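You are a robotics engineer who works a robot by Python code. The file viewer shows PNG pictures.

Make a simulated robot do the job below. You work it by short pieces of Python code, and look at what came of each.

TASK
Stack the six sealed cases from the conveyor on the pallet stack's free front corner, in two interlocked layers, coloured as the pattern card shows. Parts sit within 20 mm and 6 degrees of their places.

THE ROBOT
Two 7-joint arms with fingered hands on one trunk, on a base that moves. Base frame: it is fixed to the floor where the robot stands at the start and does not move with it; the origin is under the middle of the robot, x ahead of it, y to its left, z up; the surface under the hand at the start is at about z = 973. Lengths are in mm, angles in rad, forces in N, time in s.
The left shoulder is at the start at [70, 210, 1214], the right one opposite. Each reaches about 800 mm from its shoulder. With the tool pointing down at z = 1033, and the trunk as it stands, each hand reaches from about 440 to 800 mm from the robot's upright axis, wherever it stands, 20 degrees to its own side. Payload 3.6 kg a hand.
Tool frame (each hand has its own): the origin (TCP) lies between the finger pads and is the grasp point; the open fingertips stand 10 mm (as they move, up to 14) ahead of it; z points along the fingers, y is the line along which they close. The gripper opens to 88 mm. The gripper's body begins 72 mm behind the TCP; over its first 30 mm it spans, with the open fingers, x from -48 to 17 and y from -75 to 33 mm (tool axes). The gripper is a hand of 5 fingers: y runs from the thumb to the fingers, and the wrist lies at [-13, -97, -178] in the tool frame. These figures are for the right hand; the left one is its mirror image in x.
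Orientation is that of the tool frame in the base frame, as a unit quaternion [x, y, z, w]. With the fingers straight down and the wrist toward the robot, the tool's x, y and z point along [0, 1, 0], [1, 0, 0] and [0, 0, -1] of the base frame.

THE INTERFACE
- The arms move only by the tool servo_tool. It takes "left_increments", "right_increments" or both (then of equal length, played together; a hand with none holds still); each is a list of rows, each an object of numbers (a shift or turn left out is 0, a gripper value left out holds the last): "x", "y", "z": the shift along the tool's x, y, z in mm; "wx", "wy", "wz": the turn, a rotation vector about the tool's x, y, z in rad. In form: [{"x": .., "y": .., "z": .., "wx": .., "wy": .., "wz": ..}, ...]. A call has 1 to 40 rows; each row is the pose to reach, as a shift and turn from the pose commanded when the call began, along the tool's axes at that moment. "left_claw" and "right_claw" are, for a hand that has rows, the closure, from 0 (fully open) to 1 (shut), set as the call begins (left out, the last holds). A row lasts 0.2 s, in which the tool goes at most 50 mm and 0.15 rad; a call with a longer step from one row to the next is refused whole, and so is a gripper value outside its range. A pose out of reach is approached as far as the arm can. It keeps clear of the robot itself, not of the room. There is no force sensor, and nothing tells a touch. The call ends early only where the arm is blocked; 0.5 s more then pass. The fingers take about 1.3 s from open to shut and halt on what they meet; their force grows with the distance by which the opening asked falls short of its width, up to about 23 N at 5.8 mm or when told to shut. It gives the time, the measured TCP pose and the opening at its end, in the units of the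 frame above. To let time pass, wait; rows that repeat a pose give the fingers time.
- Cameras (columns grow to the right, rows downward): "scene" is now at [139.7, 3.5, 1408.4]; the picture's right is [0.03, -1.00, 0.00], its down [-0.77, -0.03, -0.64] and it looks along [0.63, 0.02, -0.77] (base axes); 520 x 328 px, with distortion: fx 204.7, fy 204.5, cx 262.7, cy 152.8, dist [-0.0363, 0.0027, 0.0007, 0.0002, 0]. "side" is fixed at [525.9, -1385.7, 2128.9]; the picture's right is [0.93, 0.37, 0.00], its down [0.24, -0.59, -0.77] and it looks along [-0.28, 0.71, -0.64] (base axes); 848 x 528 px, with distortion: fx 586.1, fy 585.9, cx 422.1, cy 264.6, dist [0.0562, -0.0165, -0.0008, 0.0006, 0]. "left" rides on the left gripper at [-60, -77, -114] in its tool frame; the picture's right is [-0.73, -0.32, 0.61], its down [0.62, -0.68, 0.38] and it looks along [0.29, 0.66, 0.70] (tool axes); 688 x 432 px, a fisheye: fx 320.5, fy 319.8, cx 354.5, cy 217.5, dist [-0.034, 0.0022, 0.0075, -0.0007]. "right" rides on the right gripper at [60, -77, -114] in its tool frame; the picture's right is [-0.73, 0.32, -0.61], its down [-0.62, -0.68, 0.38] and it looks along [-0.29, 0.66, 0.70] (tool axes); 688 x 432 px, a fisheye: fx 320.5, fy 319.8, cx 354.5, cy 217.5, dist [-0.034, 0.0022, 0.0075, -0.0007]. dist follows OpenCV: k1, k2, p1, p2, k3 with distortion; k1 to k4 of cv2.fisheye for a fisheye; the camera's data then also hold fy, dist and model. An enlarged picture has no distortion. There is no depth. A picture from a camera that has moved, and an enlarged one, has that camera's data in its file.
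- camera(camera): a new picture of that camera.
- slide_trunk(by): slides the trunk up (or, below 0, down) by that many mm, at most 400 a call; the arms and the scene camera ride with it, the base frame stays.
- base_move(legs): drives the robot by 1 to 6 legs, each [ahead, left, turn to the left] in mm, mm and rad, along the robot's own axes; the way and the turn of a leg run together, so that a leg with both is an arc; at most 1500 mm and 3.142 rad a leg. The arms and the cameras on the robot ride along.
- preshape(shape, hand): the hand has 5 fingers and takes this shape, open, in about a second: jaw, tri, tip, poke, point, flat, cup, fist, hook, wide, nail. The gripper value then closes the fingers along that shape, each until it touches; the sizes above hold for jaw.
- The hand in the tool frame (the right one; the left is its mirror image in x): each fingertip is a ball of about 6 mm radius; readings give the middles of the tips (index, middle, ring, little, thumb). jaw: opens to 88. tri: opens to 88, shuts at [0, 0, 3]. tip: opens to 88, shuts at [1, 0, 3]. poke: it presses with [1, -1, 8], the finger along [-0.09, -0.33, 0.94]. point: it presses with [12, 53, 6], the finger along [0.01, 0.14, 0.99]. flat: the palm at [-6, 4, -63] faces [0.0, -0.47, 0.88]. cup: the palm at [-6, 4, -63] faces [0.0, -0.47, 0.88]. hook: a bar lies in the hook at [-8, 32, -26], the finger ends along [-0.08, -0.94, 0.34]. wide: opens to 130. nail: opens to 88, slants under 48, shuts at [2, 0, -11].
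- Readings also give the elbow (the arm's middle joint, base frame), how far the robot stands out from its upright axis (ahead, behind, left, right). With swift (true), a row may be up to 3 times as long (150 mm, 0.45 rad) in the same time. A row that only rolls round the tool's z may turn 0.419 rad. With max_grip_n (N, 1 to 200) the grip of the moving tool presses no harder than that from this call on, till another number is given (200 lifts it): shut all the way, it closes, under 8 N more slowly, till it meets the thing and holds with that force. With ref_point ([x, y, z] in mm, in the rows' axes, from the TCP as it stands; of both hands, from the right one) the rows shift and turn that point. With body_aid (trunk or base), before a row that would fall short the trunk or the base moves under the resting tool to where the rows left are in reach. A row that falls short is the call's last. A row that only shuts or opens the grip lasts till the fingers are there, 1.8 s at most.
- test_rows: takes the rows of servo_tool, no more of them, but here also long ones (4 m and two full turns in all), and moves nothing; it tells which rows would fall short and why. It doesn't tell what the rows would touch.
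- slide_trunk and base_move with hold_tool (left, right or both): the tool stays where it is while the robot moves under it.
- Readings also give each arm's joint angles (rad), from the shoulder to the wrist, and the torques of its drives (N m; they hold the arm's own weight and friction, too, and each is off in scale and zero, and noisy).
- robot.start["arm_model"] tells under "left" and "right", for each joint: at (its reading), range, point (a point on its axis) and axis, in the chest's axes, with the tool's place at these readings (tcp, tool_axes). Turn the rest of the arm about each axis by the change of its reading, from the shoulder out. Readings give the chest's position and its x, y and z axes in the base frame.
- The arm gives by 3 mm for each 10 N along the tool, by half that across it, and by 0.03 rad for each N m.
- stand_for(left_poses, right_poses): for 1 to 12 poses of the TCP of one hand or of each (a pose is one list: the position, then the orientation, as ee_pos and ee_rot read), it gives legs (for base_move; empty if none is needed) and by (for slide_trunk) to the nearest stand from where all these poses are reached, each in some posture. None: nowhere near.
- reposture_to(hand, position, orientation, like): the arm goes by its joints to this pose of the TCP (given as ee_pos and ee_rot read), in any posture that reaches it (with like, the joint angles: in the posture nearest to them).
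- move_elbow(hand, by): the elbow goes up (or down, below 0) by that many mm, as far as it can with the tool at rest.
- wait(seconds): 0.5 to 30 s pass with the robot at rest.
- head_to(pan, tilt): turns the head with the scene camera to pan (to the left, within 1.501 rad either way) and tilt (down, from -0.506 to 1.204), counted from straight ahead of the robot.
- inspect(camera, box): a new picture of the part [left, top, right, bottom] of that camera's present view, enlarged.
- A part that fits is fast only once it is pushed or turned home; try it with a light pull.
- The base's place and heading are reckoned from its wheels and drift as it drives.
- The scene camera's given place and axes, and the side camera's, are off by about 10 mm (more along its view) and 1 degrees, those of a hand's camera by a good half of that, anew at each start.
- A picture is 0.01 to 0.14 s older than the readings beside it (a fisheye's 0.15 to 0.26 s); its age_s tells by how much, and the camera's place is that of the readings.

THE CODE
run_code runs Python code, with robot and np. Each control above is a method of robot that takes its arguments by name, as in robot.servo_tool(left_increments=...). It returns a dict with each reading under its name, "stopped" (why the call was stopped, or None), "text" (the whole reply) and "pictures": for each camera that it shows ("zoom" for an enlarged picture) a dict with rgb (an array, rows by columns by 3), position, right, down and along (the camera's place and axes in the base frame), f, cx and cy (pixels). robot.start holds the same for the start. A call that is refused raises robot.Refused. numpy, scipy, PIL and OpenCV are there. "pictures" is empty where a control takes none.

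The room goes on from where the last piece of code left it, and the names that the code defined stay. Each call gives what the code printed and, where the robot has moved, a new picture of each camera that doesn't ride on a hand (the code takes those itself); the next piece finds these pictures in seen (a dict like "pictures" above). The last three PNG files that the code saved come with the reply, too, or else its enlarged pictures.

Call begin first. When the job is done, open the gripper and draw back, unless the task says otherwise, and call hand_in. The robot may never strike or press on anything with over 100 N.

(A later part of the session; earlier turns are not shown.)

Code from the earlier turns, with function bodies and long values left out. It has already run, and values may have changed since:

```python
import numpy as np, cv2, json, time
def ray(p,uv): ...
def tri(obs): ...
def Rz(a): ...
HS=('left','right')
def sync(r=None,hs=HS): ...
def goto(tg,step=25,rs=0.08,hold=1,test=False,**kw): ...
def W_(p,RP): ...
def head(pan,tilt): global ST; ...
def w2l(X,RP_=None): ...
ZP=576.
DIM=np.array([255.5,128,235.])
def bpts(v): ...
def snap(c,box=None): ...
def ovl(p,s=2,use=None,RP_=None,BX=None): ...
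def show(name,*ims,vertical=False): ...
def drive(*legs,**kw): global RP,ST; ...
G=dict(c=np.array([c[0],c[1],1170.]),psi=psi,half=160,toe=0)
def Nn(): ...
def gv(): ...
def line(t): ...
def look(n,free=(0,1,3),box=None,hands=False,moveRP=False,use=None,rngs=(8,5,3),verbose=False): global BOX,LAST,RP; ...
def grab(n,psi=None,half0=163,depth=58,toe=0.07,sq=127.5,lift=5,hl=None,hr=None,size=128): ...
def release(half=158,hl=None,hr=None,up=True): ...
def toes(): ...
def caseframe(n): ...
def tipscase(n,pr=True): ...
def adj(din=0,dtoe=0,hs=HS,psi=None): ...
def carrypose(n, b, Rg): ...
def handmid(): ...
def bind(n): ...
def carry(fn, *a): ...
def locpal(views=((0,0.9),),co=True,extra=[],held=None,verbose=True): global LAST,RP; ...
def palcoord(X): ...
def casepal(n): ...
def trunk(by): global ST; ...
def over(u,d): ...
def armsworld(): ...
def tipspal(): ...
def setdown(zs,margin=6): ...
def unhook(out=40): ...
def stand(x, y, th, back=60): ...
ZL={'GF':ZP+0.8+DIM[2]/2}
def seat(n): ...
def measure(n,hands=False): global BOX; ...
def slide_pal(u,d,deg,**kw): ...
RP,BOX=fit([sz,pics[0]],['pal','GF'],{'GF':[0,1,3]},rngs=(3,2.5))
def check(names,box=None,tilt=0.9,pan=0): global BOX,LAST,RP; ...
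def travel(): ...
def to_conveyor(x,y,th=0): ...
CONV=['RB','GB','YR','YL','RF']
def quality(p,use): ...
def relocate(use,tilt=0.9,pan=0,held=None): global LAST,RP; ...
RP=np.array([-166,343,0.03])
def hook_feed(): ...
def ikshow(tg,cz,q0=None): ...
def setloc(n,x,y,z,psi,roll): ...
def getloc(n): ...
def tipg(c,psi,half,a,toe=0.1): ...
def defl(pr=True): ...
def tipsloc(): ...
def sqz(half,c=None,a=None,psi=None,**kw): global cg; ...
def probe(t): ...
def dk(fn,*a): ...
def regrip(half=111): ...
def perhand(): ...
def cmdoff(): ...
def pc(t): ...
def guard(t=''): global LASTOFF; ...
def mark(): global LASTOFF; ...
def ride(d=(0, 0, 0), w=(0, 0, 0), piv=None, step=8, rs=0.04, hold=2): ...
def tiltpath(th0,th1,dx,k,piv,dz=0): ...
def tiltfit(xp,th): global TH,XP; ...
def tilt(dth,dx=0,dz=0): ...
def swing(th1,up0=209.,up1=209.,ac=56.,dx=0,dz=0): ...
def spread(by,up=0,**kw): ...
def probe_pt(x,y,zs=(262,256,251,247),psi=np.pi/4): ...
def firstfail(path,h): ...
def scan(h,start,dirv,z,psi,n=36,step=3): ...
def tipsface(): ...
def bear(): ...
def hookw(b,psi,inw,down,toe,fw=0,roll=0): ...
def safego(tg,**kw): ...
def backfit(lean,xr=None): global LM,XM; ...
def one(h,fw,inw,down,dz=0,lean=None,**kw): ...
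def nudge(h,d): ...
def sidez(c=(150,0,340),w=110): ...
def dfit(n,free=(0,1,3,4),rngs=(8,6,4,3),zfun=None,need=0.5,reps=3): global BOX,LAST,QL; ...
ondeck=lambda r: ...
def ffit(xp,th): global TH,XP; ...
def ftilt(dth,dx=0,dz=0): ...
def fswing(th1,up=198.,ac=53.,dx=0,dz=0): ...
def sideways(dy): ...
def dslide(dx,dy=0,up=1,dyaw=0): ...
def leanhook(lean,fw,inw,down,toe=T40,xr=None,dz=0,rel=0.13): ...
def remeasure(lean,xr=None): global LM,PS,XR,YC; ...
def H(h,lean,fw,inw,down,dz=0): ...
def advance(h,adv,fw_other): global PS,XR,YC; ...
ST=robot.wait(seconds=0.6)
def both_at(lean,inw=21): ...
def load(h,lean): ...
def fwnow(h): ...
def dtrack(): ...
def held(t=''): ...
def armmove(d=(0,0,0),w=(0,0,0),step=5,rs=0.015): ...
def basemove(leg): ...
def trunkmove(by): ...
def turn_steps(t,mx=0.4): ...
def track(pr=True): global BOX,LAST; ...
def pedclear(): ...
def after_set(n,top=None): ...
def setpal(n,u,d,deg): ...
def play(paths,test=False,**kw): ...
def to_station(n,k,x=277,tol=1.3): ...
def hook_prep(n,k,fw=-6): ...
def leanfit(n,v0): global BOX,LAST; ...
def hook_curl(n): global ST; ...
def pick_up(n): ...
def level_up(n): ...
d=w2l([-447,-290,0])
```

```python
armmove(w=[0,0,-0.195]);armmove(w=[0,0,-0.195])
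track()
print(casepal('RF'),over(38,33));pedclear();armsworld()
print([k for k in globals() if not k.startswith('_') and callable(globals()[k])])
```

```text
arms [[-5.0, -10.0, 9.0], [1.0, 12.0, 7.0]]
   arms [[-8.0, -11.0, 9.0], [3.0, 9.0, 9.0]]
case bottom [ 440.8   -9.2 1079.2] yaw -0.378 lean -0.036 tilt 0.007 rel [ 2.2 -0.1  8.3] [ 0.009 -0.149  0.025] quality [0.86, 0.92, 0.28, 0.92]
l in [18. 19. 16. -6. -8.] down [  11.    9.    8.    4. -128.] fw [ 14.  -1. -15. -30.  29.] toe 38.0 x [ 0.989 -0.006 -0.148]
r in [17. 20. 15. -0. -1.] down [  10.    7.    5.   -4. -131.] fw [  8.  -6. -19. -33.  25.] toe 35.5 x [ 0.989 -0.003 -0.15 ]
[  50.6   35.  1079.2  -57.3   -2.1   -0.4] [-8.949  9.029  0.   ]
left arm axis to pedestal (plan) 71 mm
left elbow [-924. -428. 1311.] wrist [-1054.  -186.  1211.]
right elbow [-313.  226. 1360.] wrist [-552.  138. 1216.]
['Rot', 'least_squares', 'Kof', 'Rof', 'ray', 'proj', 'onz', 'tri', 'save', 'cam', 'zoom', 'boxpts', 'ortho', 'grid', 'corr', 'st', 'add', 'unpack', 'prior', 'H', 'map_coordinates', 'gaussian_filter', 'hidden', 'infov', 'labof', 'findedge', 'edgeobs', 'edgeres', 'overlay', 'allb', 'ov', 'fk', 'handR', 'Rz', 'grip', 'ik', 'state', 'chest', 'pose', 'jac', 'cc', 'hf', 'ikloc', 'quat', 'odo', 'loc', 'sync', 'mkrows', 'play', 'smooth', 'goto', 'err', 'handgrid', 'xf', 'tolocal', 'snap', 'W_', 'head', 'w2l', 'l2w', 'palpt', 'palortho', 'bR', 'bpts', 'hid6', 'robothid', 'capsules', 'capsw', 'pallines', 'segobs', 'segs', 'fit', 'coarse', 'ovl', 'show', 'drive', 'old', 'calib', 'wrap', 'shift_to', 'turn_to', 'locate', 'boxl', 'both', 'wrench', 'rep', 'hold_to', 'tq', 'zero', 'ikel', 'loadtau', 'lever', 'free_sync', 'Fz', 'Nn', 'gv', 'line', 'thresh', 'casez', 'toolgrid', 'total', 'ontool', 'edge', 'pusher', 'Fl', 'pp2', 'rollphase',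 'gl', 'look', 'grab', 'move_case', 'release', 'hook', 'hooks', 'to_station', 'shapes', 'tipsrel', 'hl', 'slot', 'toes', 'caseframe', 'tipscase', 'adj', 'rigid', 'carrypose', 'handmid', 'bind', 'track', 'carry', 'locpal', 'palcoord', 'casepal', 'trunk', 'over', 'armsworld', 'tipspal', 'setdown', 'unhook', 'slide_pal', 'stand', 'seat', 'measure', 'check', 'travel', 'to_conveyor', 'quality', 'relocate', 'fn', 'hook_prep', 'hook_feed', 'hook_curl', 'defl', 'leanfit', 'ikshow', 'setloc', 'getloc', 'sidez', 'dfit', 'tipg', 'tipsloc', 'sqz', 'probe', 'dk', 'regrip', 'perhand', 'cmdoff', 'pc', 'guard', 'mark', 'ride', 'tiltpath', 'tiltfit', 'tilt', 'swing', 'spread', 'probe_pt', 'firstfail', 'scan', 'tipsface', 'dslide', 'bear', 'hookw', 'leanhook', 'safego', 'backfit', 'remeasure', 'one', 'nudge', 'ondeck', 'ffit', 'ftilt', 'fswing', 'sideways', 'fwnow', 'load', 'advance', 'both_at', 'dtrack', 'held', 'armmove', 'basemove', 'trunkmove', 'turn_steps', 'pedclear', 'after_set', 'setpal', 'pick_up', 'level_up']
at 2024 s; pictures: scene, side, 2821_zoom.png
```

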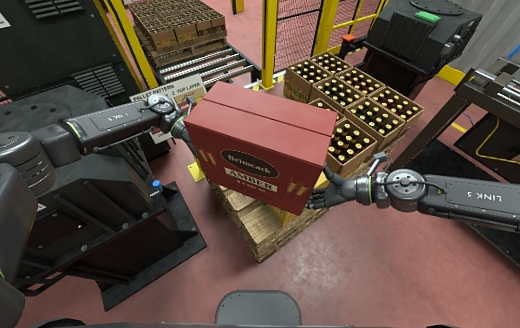

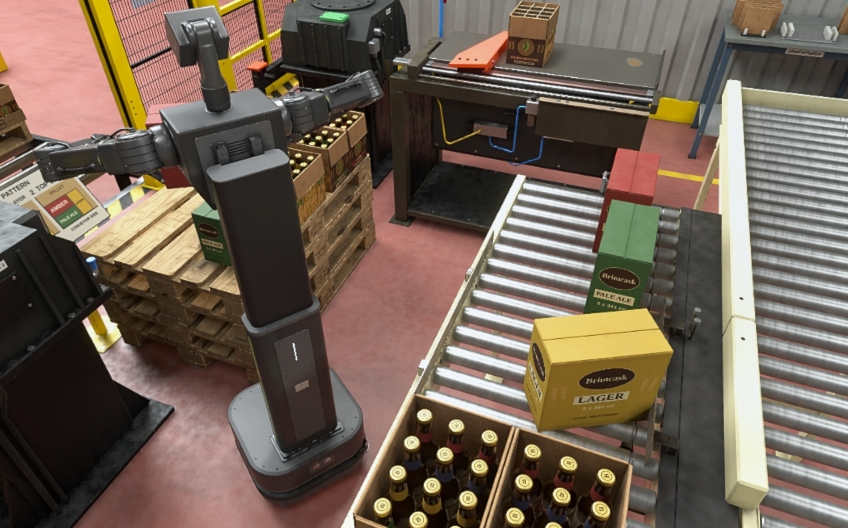

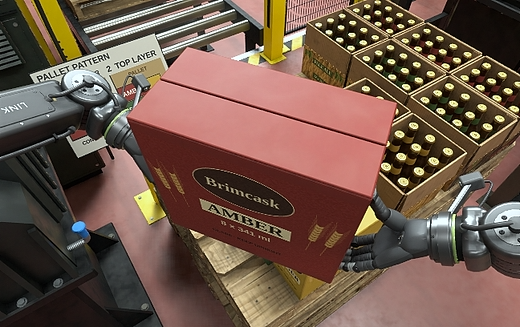

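```python
s=snap('scene',[100,50,260,170]);sd=snap('side',[0,150,160,290])
show('a.png',s['rgb']);show('b.png',sd['rgb'])
print(s['rgb'].shape,sd['rgb'].shape)
```

```text
(327, 520, 3) (527, 848, 3)
at 2024 s; pictures: a.png, b.png
```

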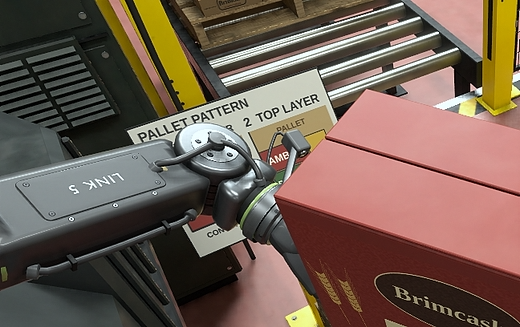

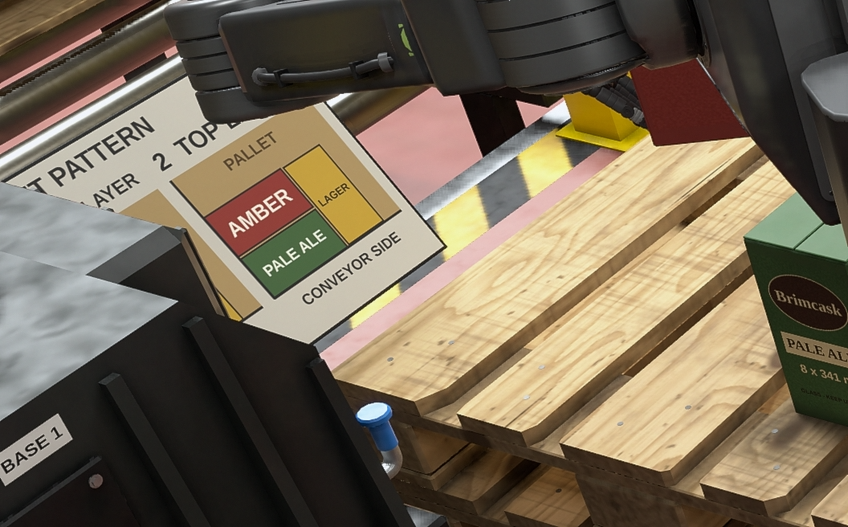

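```python
S=W_(s,RP)
for a,b in (((291,125),(250,152)),((250,133),(173,182)),((260,154),(205,216))):
    print(tri([(S,a),(sd,b)]))
X0=tri([(S,(291,125)),(sd,(250,152))])[0]
for uv in ((127,131),(317,69),(199,257)): print(uv,ray(S,uv))
```

```text
(array([-1717.517,    42.358,   756.89 ]), [0.7, 0.7])
(array([-1718.754,   -52.822,   773.531]), [1.3, 1.3])
(array([-1688.748,   -53.959,   735.21 ]), [3.2, 3.2])
(127, 131) [[-0.854 -0.058 -0.516]]
(317, 69) [[-0.831  0.241 -0.502]]
(199, 257) [[-0.727 -0.057 -0.685]]
at 2024 s; pictures: none, as the robot has not moved
```

```python
armmove(over(30,28));pedclear()
trunkmove(-200);track()
print(casepal('RF'),RP)
locpal(views=((0.7,.9),(-.4,.8),(0,.9)),held='RF',extra=['GF','YL']);guard('head');held()
print(casepal('RF'),RP,[round(quality(p,['pal']),2) for p in LAST]);pedclear();armsworld()
show('a.png',ovl(LAST[-1],2,use=['pal','GF','YL','RF']))
```

```text
arms [[-7.0, -10.0, 8.0], [4.0, 9.0, 9.0]]
left arm axis to pedestal (plan) 66 mm
trunk None -200 1195.6
    trunk offs [[-5.0, -11.0, 8.0], [4.0, 10.0, 8.0]] N [30.1, 36.4] Fz [22.1, 17.7] t 2029.6
case bottom [422.6   4.9 879.5] yaw -0.375 lean -0.041 tilt -0.001 rel [2.9 2.2 7.5] [ 0.015 -0.152  0.022] quality [0.91, 0.95, 0.69, 0.56]
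l in [21. 22. 18. -4. -6.] down [  10.    8.    7.    4. -128.] fw [ 12.  -2. -16. -31.  29.] toe 38.3 x [ 0.989 -0.01  -0.149]
r in [15. 18. 15. -2. -3.] down [   8.    6.    3.   -5. -133.] fw [  7.  -6. -20. -33.  25.] toe 35.0 x [ 0.988 -0.008 -0.153]
[ 28.6  28.5 879.5 -57.1  -2.2  -0.9] [-442.476 -290.87     2.531]
fit n=148 med=0.24 inl=0.93 RP [-442.151 -290.963    2.537] {}
    head offs [[-6.0, -10.0, 9.0], [3.0, 9.0, 8.0]] N [30.9, 37.1] Fz [22.6, 16.7] t 2034.1
[ 26.2  29.7 879.5 -56.7  -2.2  -0.9] [-442.151 -290.963    2.537] [0.8, 1.0, 0.94]
left arm axis to pedestal (plan) 65 mm
left elbow [-921. -454. 1117.] wrist [-1046.  -211.  1013.]
right elbow [-320.  228. 1165.] wrist [-546.  116. 1017.]
at 2034 s; pictures: scene, side, a.png
```

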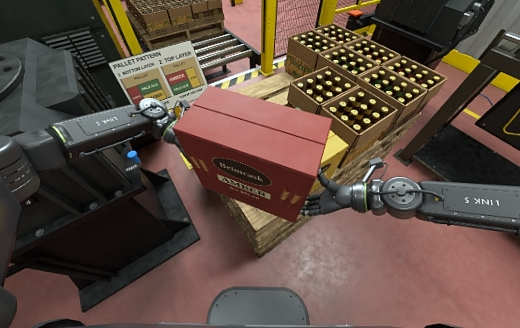

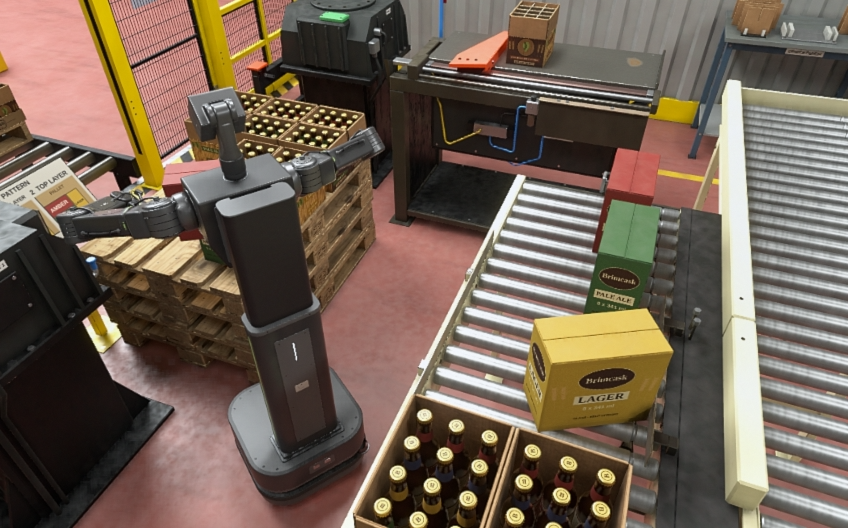

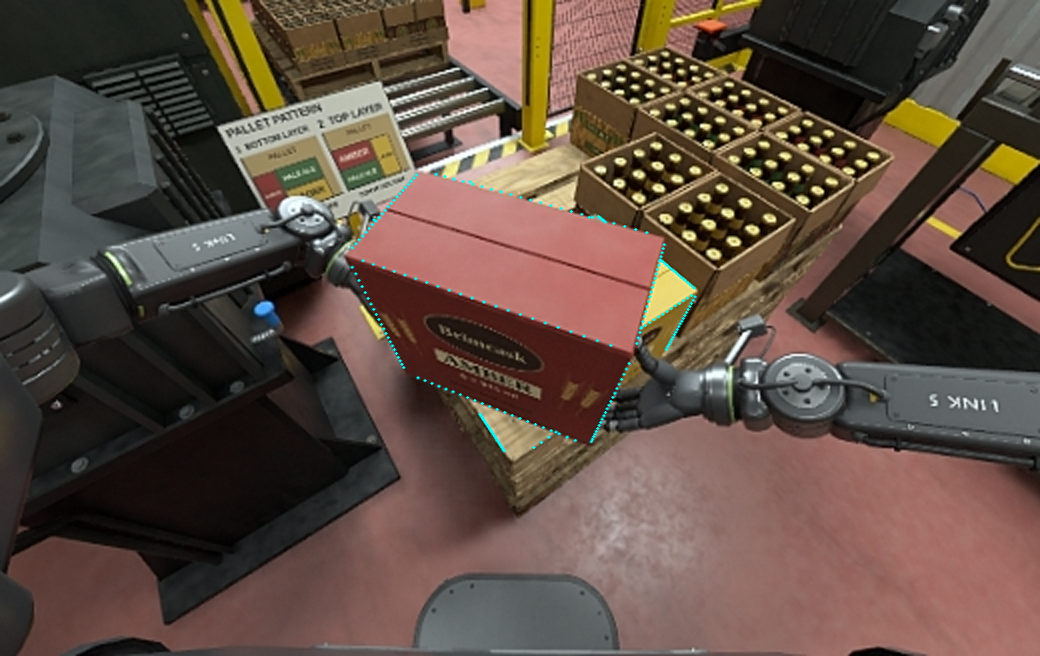

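```python
s=LAST[-1];sd=snap('side')
print('blue',tri([(W_(s,RP),(132,156)),(sd,(92,261))]))
b,Rg=caseframe('RF')
armmove(over(32,30),w=Rz(G['psi'])@[0,0.025,0]);track();print(casepal('RF'))
def corners(n):
    return np.array([np.r_[palcoord(p),p[2]] for p in bpts(BOX[n])]).round()
print(corners('RF'));tipspal()
```

```text
blue (array([-1132.008,  -326.644,   822.998]), [0.2, 0.2])
   arms [[-6.0, -10.0, 8.0], [5.0, 11.0, 7.0]]
case bottom [427.3  -0.3 878.2] yaw -0.374 lean -0.018 tilt -0.009 rel [4.1 2.8 6.3] [ 0.017 -0.152  0.035] quality [0.91, 0.9, 0.85, 0.57]
l in [21. 21. 19. -4. -7.] down [   7.    7.    7.    3. -129.] fw [ 12.  -1. -15. -30.  28.] toe 38.4 x [ 0.989 -0.018 -0.148]
r in [14. 17. 13. -4. -4.] down [   5.    4.    2.   -7. -134.] fw [  5.  -8. -22. -35.  22.] toe 35.2 x [ 0.988 -0.001 -0.155]
[ 33.1  30.5 878.2 -56.7  -0.8  -0.9]
[[ 157.  -41.  877.]
 [  17.  172.  881.]
 [ -90.  102.  879.]
 [  50. -111.  875.]
 [ 156.  -45. 1111.]
 [  16.  167. 1115.]
 [ -91.   97. 1113.]
 [  49. -116. 1110.]]
left [[-15.0, 127.0], [-26.0, 118.0], [-39.0, 113.0], [-64.0, 124.0]]
right [[100.0, -61.0], [87.0, -67.0], [77.0, -78.0], [76.0, -99.0]]
at 2035 s; pictures: scene, side, 2853_zoom.png
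```

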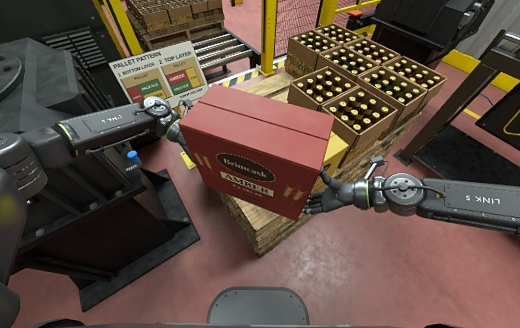

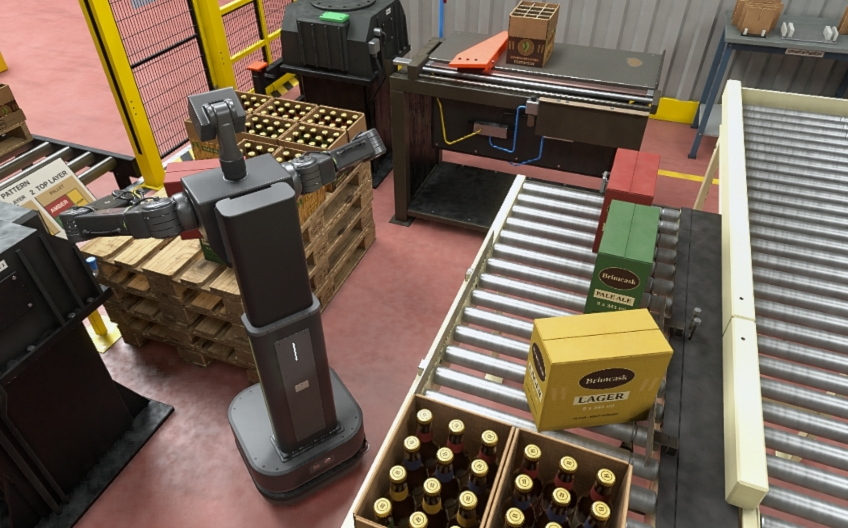

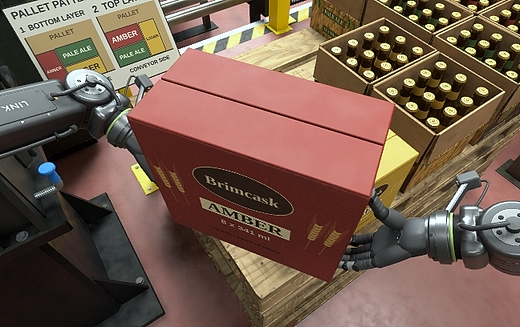

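```python
print(ST['trunk travel left (down, up)'])
trunkmove(-100);track();print(casepal('RF'))
trunkmove(-100);track();print(casepal('RF'))
locpal(views=((0.5,.8),(-.4,.7),(0,.9)),held='RF',extra=['GF','YL']);guard('head');held()
print(casepal('RF'),RP,[round(quality(p,['pal']),2) for p in LAST]);pedclear();armsworld();tipspal()
show('a.png',ovl(LAST[-1],2,use=['pal','GF','YL','RF']));show('b.png',ovl(LAST[0],2,use=['pal','GF','YL','RF']))
```

```text
[-730.0, 210.0]
trunk None -100 1094.3
    trunk offs [[-6.0, -11.0, 7.0], [3.0, 10.0, 8.0]] N [29.7, 37.2] Fz [21.4, 17.1] t 2037.3
case bottom [424.9  -1.3 780. ] yaw -0.373 lean -0.017 tilt -0.005 rel [1.3 0.7 7.4] [ 0.004 -0.153  0.021] quality [0.95, 0.94, 0.36, 0.9]
l in [18. 20. 18. -5. -7.] down [   9.    7.    6.    3. -129.] fw [ 14.  -0. -15. -29.  30.] toe 38.3 x [ 0.988 -0.022 -0.15 ]
r in [17. 20. 16. -1. -1.] down [   8.    7.    4.   -4. -131.] fw [  9.  -4. -19. -31.  26.] toe 35.4 x [ 0.988 -0.002 -0.155]
[ 32.6  28.  780.  -56.6  -0.8  -0.6]
trunk None -100 997.0
    trunk offs [[-6.0, -10.0, 8.0], [4.0, 10.0, 7.0]] N [29.6, 36.1] Fz [21.4, 18.0] t 2039.1
case bottom [424.7  -0.9 680.2] yaw -0.372 lean -0.015 tilt -0.004 rel [1.3 1.3 7.9] [ 0.014 -0.151  0.03 ] quality [0.94, 0.89, 0.46, 0.92]
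l in [18. 20. 16. -5. -7.] down [  11.    9.    8.    5. -128.] fw [ 14.   1. -13. -28.  32.] toe 38.1 x [ 0.989 -0.022 -0.149]
r in [16. 18. 15. -2. -3.] down [   8.    7.    4.   -5. -132.] fw [  8.  -5. -20. -32.  25.] toe 35.5 x [ 0.988  0.    -0.152]
[ 32.2  28.1 680.2 -56.6  -0.7  -0.5]
fit n=509 med=0.25 inl=0.80 RP [-442.956 -292.31     2.536] {}
    head offs [[-5.0, -9.0, 9.0], [4.0, 11.0, 7.0]] N [29.9, 34.0] Fz [22.1, 19.7] t 2043.3
[ 31.2  28.6 680.2 -56.6  -0.7  -0.5] [-442.956 -292.31     2.536] [0.74, 0.64, 0.68]
left arm axis to pedestal (plan) 69 mm
left elbow [-920. -444.  917.] wrist [-1047.  -203.   811.]
right elbow [-314.  225.  962.] wrist [-547.  125.  816.]
left [[-15.0, 126.0], [-27.0, 117.0], [-40.0, 111.0], [-65.0, 122.0]]
right [[100.0, -61.0], [87.0, -65.0], [78.0, -76.0], [76.0, -97.0]]
at 2043 s; pictures: scene, side, a.png, b.png
```

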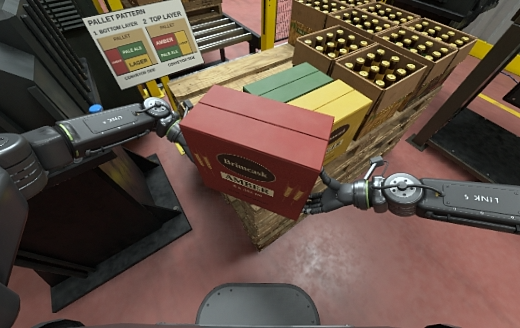

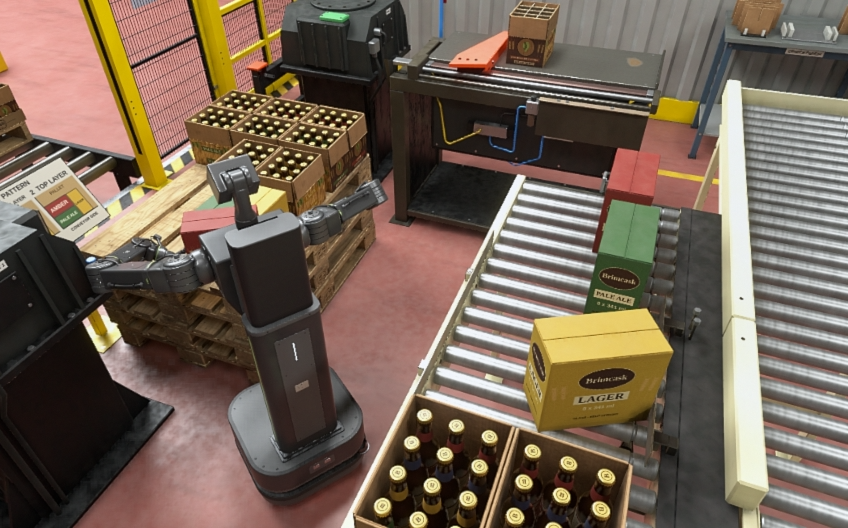

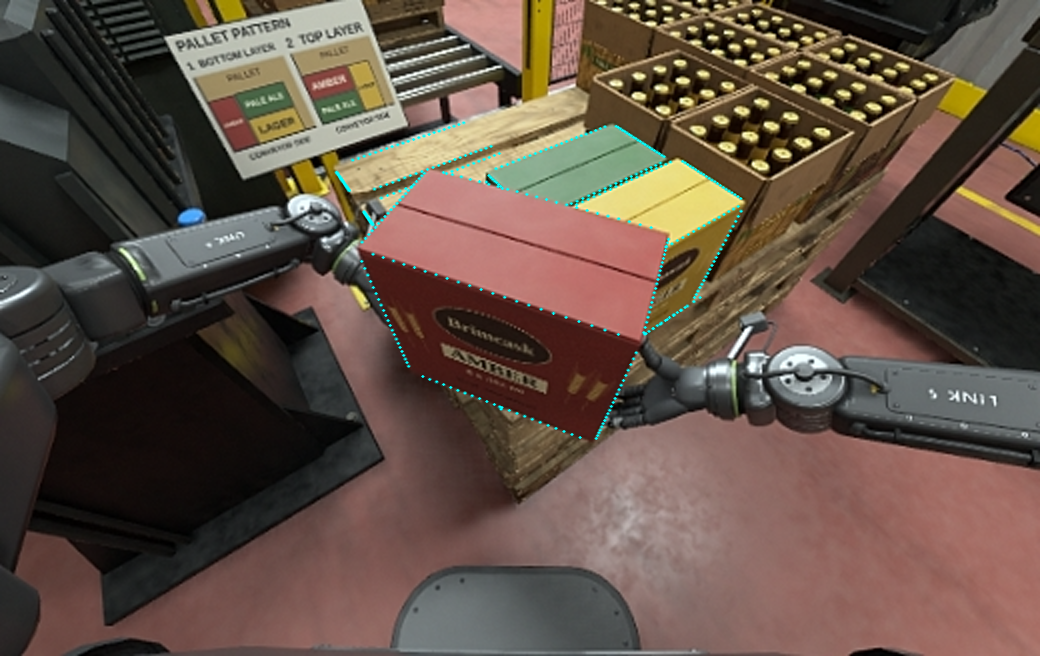

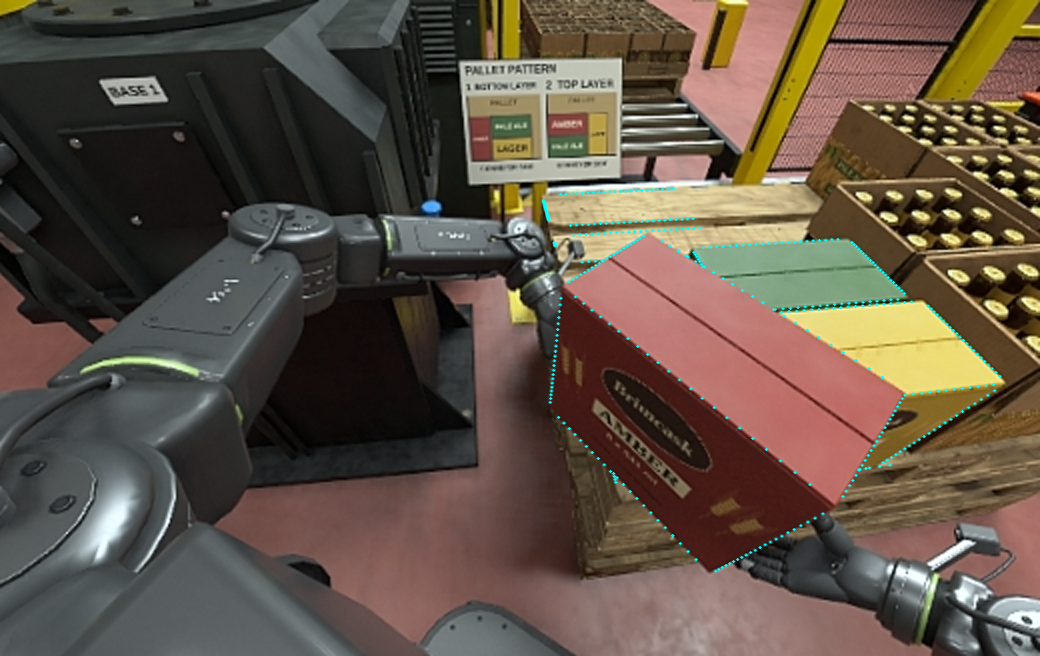

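```python
armmove(over(35,37),w=Rz(G['psi'])@[0,0.012,0])
trunkmove(-70);track();print(casepal('RF'));tipspal();pedclear()
setdown(ZP+0.8)
print(casepal('RF'));pc('down')
look('RF',free=range(6),rngs=(8,6,4,3),hands=True);print(casepal('RF'));tipscase('RF')
show('a.png',ovl(LAST[2],1,use=['pal','RF']));show('b.png',ovl(LAST[3],1,use=['pal','RF','YL']))
```

```text
arms [[-5.0, -10.0, 9.0], [5.0, 11.0, 9.0]]
trunk None -70 926.7
    trunk offs [[-3.0, -11.0, 6.0], [5.0, 11.0, 9.0]] N [30.2, 37.4] Fz [22.4, 16.6] t 2046.3
case bottom [434.4   1.6 610. ] yaw -0.366 lean -0.002 tilt -0.017 rel [3.1 3.  7.6] [-0.001 -0.148  0.026] quality [0.97, 0.96, 0.79, 0.68]
l in [20. 21. 18. -4. -6.] down [   8.    7.    5.    3. -130.] fw [ 13.  -1. -15. -30.  29.] toe 38.2 x [ 0.989 -0.023 -0.144]
r in [13. 16. 13. -4. -4.] down [   8.    8.    6.   -3. -131.] fw [  7.  -7. -21. -34.  24.] toe 35.3 x [ 0.989 -0.011 -0.15 ]
[ 34.8  37.9 610.  -56.3   0.2  -0.9]
left [[-14.0, 134.0], [-25.0, 125.0], [-39.0, 120.0], [-63.0, 130.0]]
right [[104.0, -54.0], [91.0, -58.0], [81.0, -69.0], [79.0, -90.0]]
left arm axis to pedestal (plan) 66 mm
   near N [30.9, 30.2] Fz [23.8, 23.9] give [ 0.5 10.5 -7.2] t 2048.5
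   lower N [29.2, 28.0] Fz [23.5, 22.8] give [-0.1 11.3 -7.3] t 2049.5
   lower N [29.5, 27.7] Fz [22.7, 22.2] give [-0.5 11.  -6.7] t 2050.5
   lower N [29.8, 29.2] Fz [16.6, 11.6] give [-0.3 11.3 -5.4] t 2051.5
   lower N [31.6, 29.2] Fz [9.4, -0.9] give [-0.8 11.  -3.4] t 2052.5
[ 34.7  38.6 573.7 -56.5   0.1  -0.1]
    down l real [ -3.6 -10.5   3.8] mine [ -3.7 -10.2   4. ] | r real [4.4 9.6 3.4] mine [4.7 9.8 3.2] N [31.6, 29.2] t 2052.5
[ 34.8  39.1 574.9 -56.5  -0.2  -0.6]
l in [22. 23. 21. -1. -6.] down [   9.    9.    6.    4. -129.] fw [ 12.  -2. -16. -31.  29.] toe 38.0 x [ 0.989 -0.012 -0.145]
r in [16. 17. 14. -2. -4.] down [   6.    8.    4.   -4. -131.] fw [  7.  -7. -21. -33.  24.] toe 34.9 x [ 0.987 -0.004 -0.159]
at 2053 s; pictures: scene, side, a.png, b.png
```

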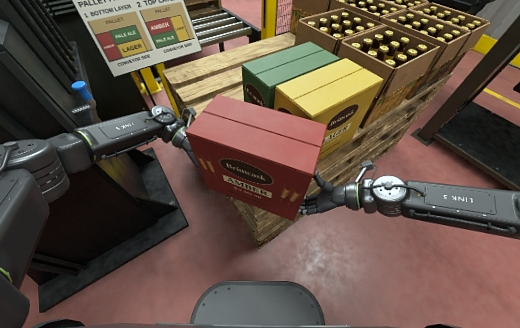

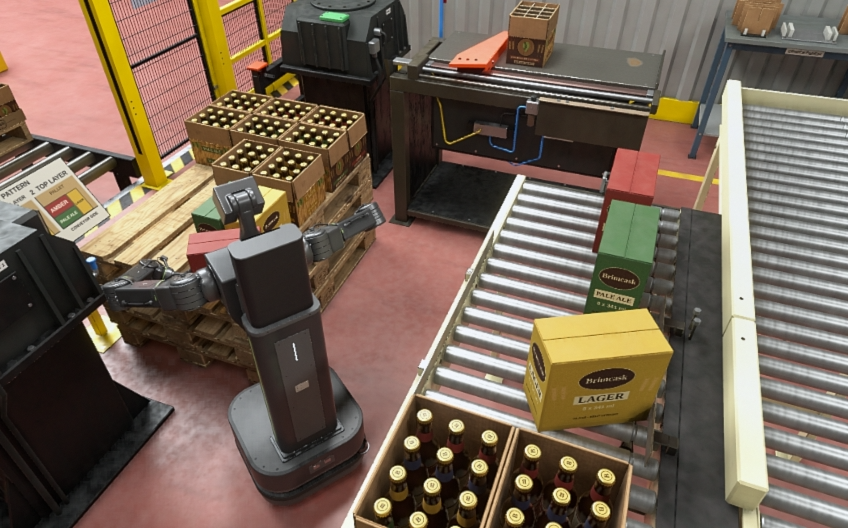

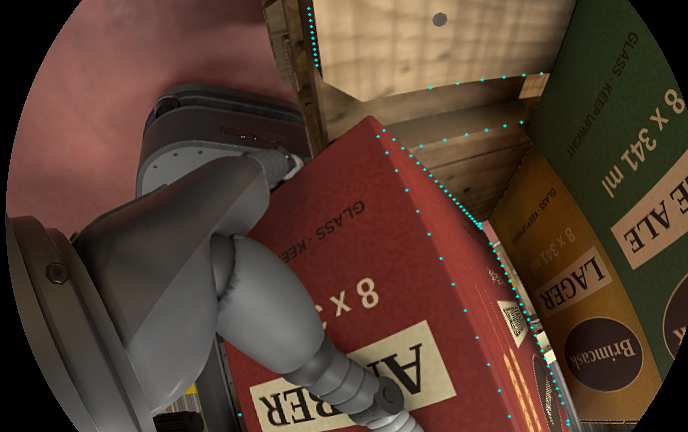

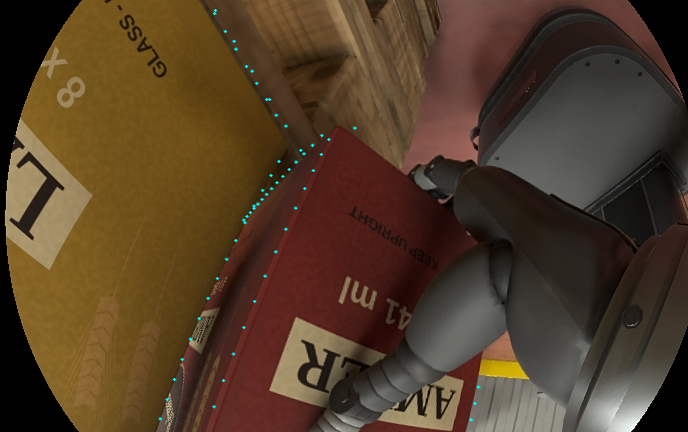

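```python
a=adj(-13,1.5);goto({h:(p-[0,0,2],R) for h,(p,R) in a.items()},step=4,hold=1);line('loose')
goto(adj(-12,0),step=6,hold=2);line('out1');pedclear();armsworld();tipscase('RF')
head(0.75,0.75);s=snap('scene',[130,60,330,200]);show('a.png',s['rgb'])
```

```text
loose N [5.2, 1.8] Fz [8.7, 2.7] give [-0.5  0.8 -2.2] t 2054.1
   out1 N [-4.4, -2.7] Fz [-0.1, 1.9] give [ 0.8 -0.2 -0.1] t 2056.2
left arm axis to pedestal (plan) 61 mm
left elbow [-912. -420.  825.] wrist [-1070.  -205.   706.]
right elbow [-302.  213.  855.] wrist [-542.  140.  705.]
l in [  8.   8.   5. -14. -19.] down [   9.    7.    5.    1. -129.] fw [ 13.  -0. -15. -29.  30.] toe 38.3 x [ 0.987 -0.023 -0.157]
r in [  0.   3.  -1. -19. -22.] down [   7.    6.    3.   -2. -130.] fw [  7.  -6. -20. -35.  25.] toe 37.1 x [ 0.987 -0.006 -0.163]
at 2058 s; pictures: scene, side, a.png
```

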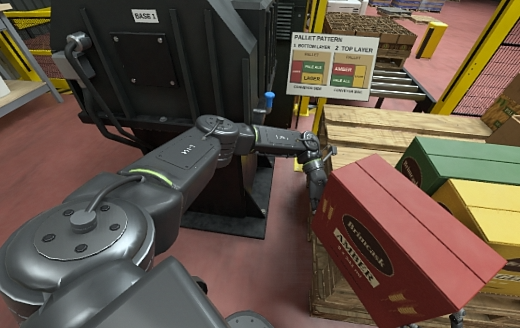

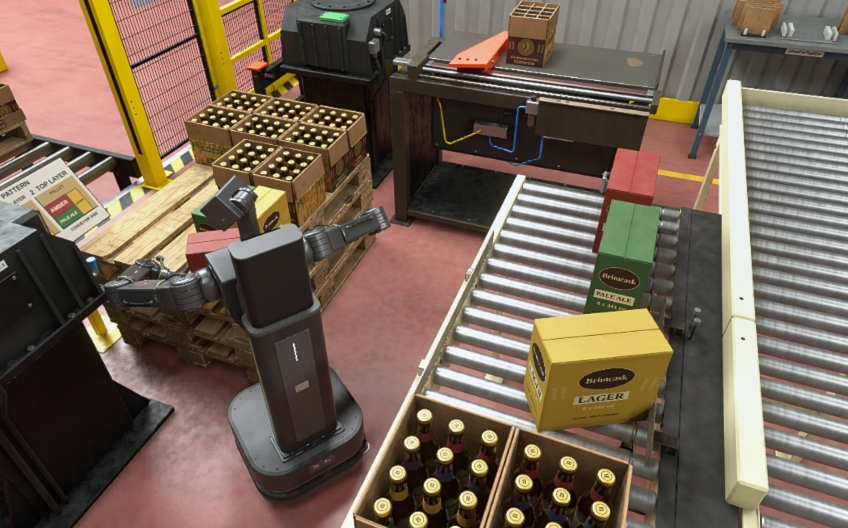

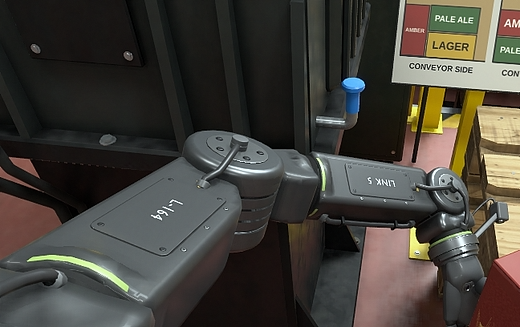

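```python
head(0,0.9)
a=adj(-19,0);a['right']=adj(-15,0)['right'];goto(a,step=6,hold=2);sync();line('out');tipscase('RF');pedclear()
ZL['RF']=ZP+0.8+DIM[2]/2
after_set('RF');pedclear()
check(['RF','YL','GF'])
```

```text
out N [-8.2, -4.5] Fz [-1.5, 1.6] give [0. 0. 0.] t 2061.1
l in [-11. -10. -14. -33. -37.] down [   8.    6.    5.    0. -130.] fw [ 12.  -1. -15. -30.  29.] toe 38.2 x [ 0.987 -0.022 -0.157]
r in [-15. -12. -16. -34. -37.] down [   7.    7.    4.   -1. -129.] fw [  6.  -7. -21. -35.  25.] toe 37.1 x [ 0.987 -0.006 -0.163]
left arm axis to pedestal (plan) 50 mm
trunk None 200 1122.7
left arm axis to pedestal (plan) 78 mm
RF [ 37.3  42.8 -56.5]
YL [277.5  63.7  -0.3]
GF [262.3 196.8   0.2]
at 2071 s; pictures: scene, side, a.png
```

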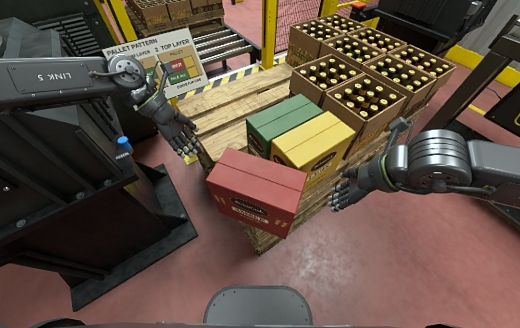

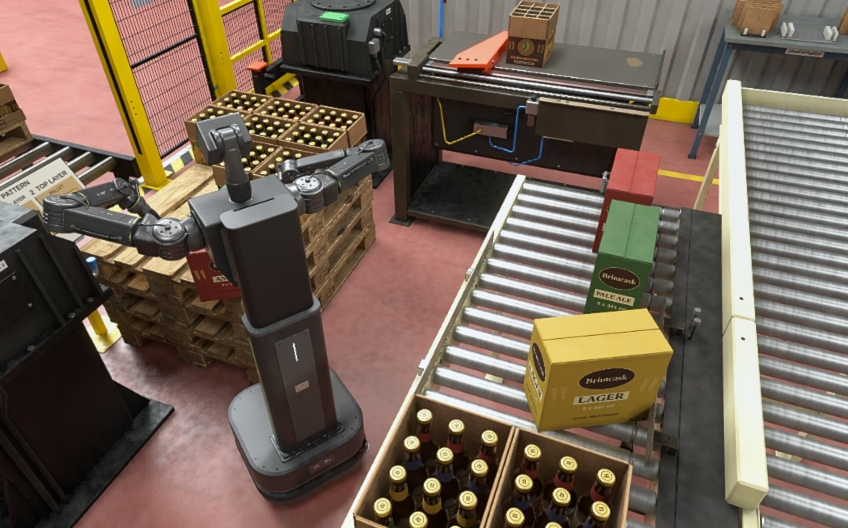

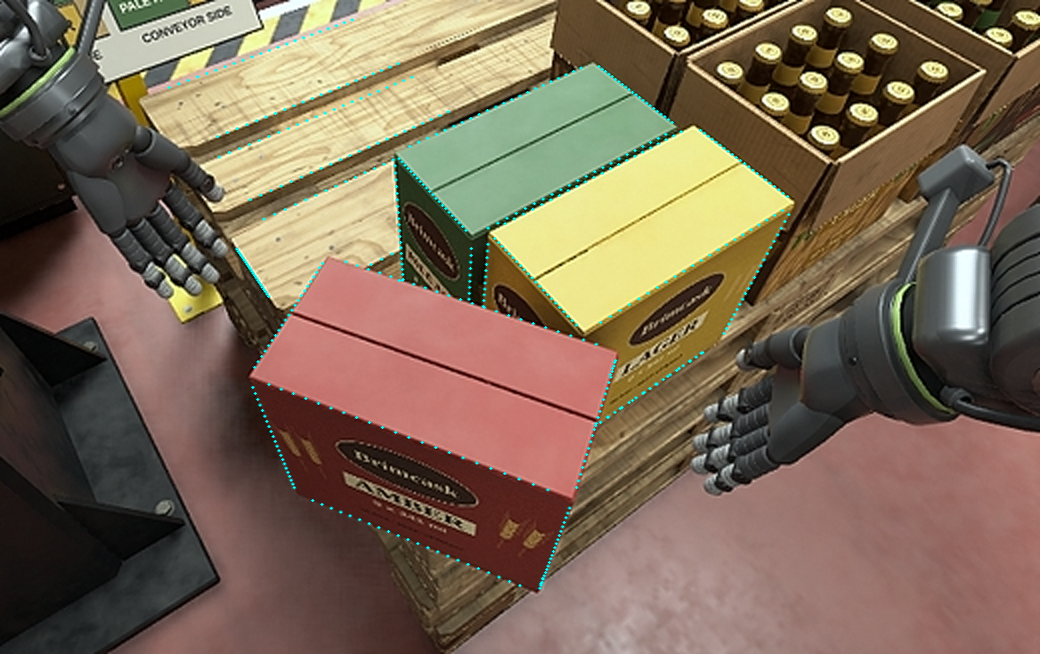

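```python
print(ST['chest position']);armsworld()
trunk(-40);sync()
ok=grab('RF',sq=125,lift=6,depth=52);print(ok);pedclear();armsworld();pc('grab')
measure('RF')
ok=slide_pal(40,52,-72);pedclear();armsworld();print(corners('RF')[:4])
```

```text
[-442.2, -301.1, 1126.4]
left elbow [-918. -484. 1178.] wrist [-1015.  -226.  1078.]
right elbow [-295.  220. 1128.] wrist [-552.   89. 1079.]
trunk None -40 1085.6
   grab N [29.2, 25.5] Fz [13.0, 9.9] give [ 2.5 11.1 -4. ] t 2081.3
True
left arm axis to pedestal (plan) 125 mm
left elbow [-931. -413. 1077.] wrist [-953. -178.  903.]
right elbow [-431.  224. 1022.] wrist [-629.   44.  903.]
    grab l real [ -4.  -11.4   2.4] mine [ -5.5 -12.6   2.9] | r real [ 3.  10.2  3.4] mine [ 1.1 11.5  2.5] N [29.2, 25.5] t 2081.3
   -> RF [ 37.4  41.9 -56.1] lean if free 0.1 deg
   moved N [27.0, 26.6] Fz [9.7, 8.0] give [ 1.2 12.  -3.1] t 2083.7
   -> RF [ 38.6  50.1 -70.9] lean if free 0.1 deg
left arm axis to pedestal (plan) 122 mm
left elbow [-924. -372. 1055.] wrist [-988. -130.  905.]
right elbow [-447.  212.  991.] wrist [-622.   -6.  904.]
[[141. -49. 576.]
 [ 57. 191. 576.]
 [-63. 150. 576.]
 [ 20. -91. 576.]]
at 2084 s; pictures: scene, side, 2939_zoom.png, 2943_zoom.png
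```

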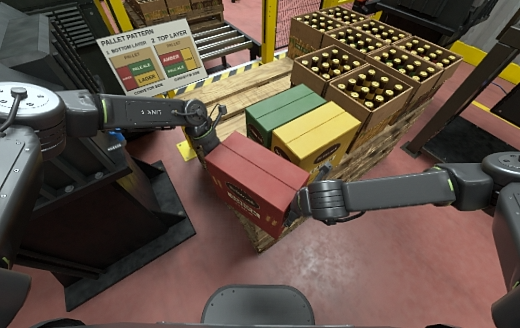

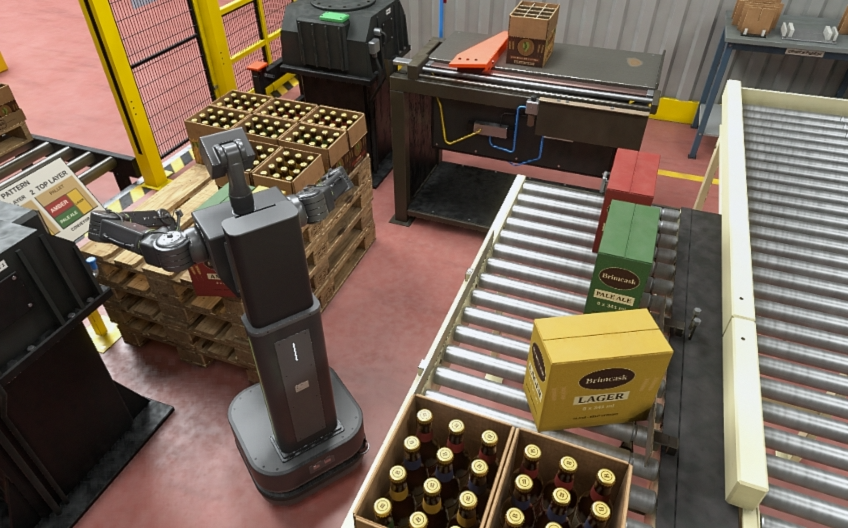

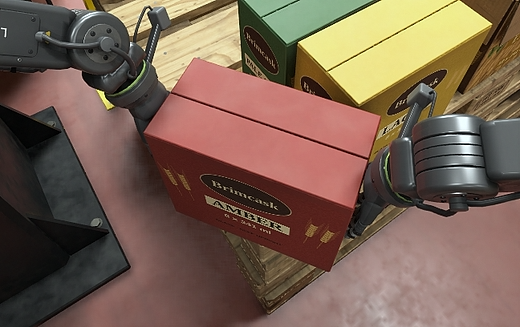

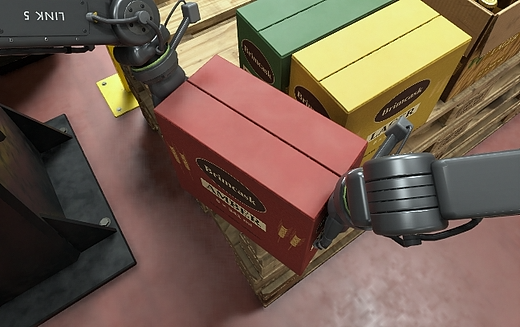

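```python
ok=slide_pal(48,62,-90);pedclear();print(corners('RF')[:4])
if ok:
    ok=slide_pal(60,105,-90);pedclear();armsworld();print(corners('RF')[:4]);pc('slid')
```

```text
moved N [25.8, 25.6] Fz [9.4, 5.6] give [ 0.1 12.  -2.9] t 2086.5
   -> RF [ 47.4  62.  -89.1] lean if free 0.2 deg
left arm axis to pedestal (plan) 159 mm
[[113. -64. 576.]
 [109. 190. 576.]
 [-18. 188. 576.]
 [-15. -66. 576.]]
NOT IN REACH left hand would fall short: row 4, 5, 6, 7 (row 4: joint 6 at its end (1 is at the shoulder); short by 6.0 mm and 0.0 rad; no clear posture reaches the last pose from here; it does with the base 100.0 mm ahead and 0.0 to the left; it does with the tool turned by [0.035, 0.192, 0.175] rad about the base axes; with body_aid the robot looks for a place from which the rows are in reach)
left fingertip
   -> RF [ 47.3  62.  -89.1] lean if free 0.2 deg
left arm axis to pedestal (plan) 159 mm
left elbow [-897. -294. 1028.] wrist [-1019.   -56.   907.]
right elbow [-492.  190.  968.] wrist [-633.  -59.  906.]
[[113. -64. 576.]
 [109. 190. 576.]
 [-19. 188. 576.]
 [-15. -66. 576.]]
    slid l real [ -8.1 -10.2  -0.3] mine [ -9.7 -10.8   0.5] | r real [12.6  9.2  1.4] mine [10.8 10.1  0.5] N [25.8, 25.6] t 2086.5
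at 2086 s; pictures: scene, side, 2948_zoom.png, 2951_zoom.png
```

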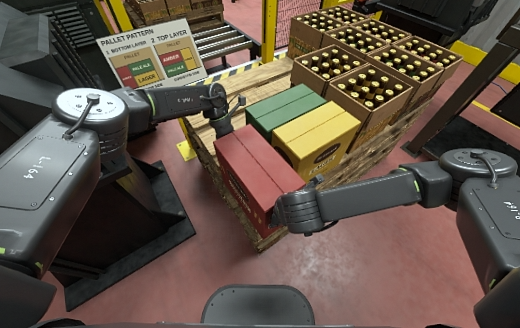

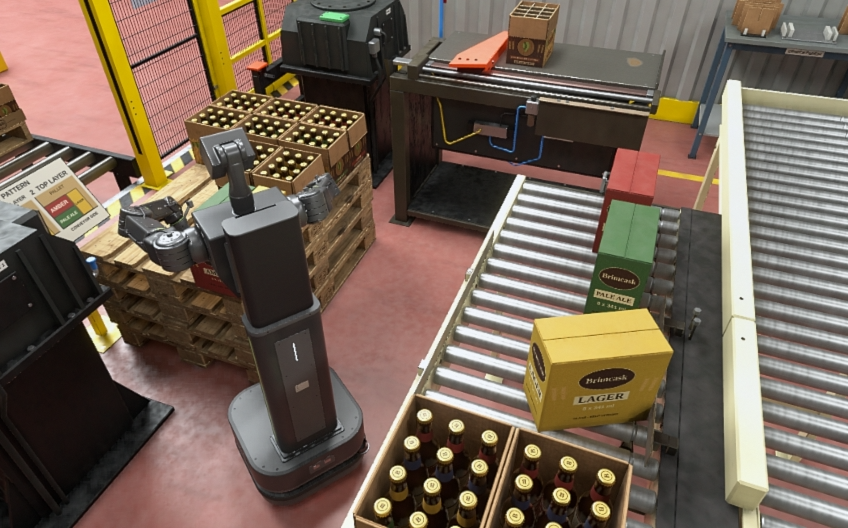

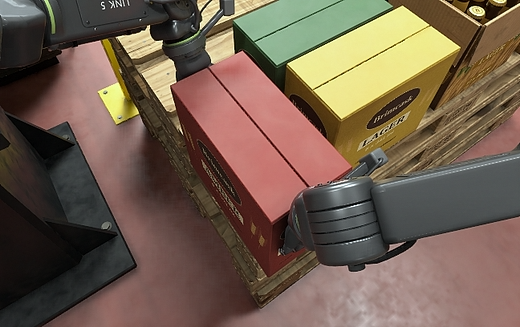

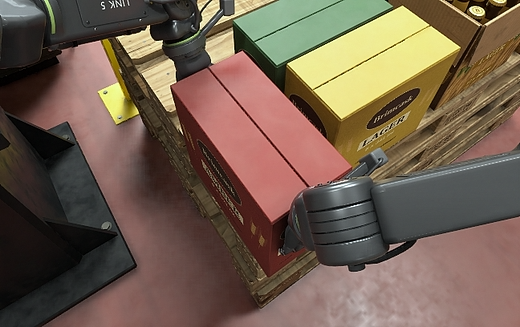

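```python
release(half=150,up=False)
print(ST['stopped']);sync()
trunk(190);sync();armsworld()
d=w2l([-525,-335,0]);print(d)
drive([d[0],d[1],0]);sync();pedclear();armsworld()
check(['RF','YL','GF'])
```

```text
None
trunk None 190 1269.2
left elbow [-883. -273. 1201.] wrist [-1040.   -53.  1088.]
right elbow [-478.  193. 1151.] wrist [-611.  -60. 1087.]
[43.201 82.644  0.   ]
drive None odo step [47.  80.8] -0.004 RP [-527.093 -331.284    2.532]
left arm axis to pedestal (plan) 81 mm
left elbow [-965. -315. 1202.] wrist [-1122.   -96.  1088.]
right elbow [-559.  150. 1152.] wrist [-692. -103. 1089.]
RF [ 48.3  61.8 -89.1]
YL [278.   63.9   0. ]
GF [262.7 197.6  -0.2]
at 2097 s; pictures: scene, side, a.png
```

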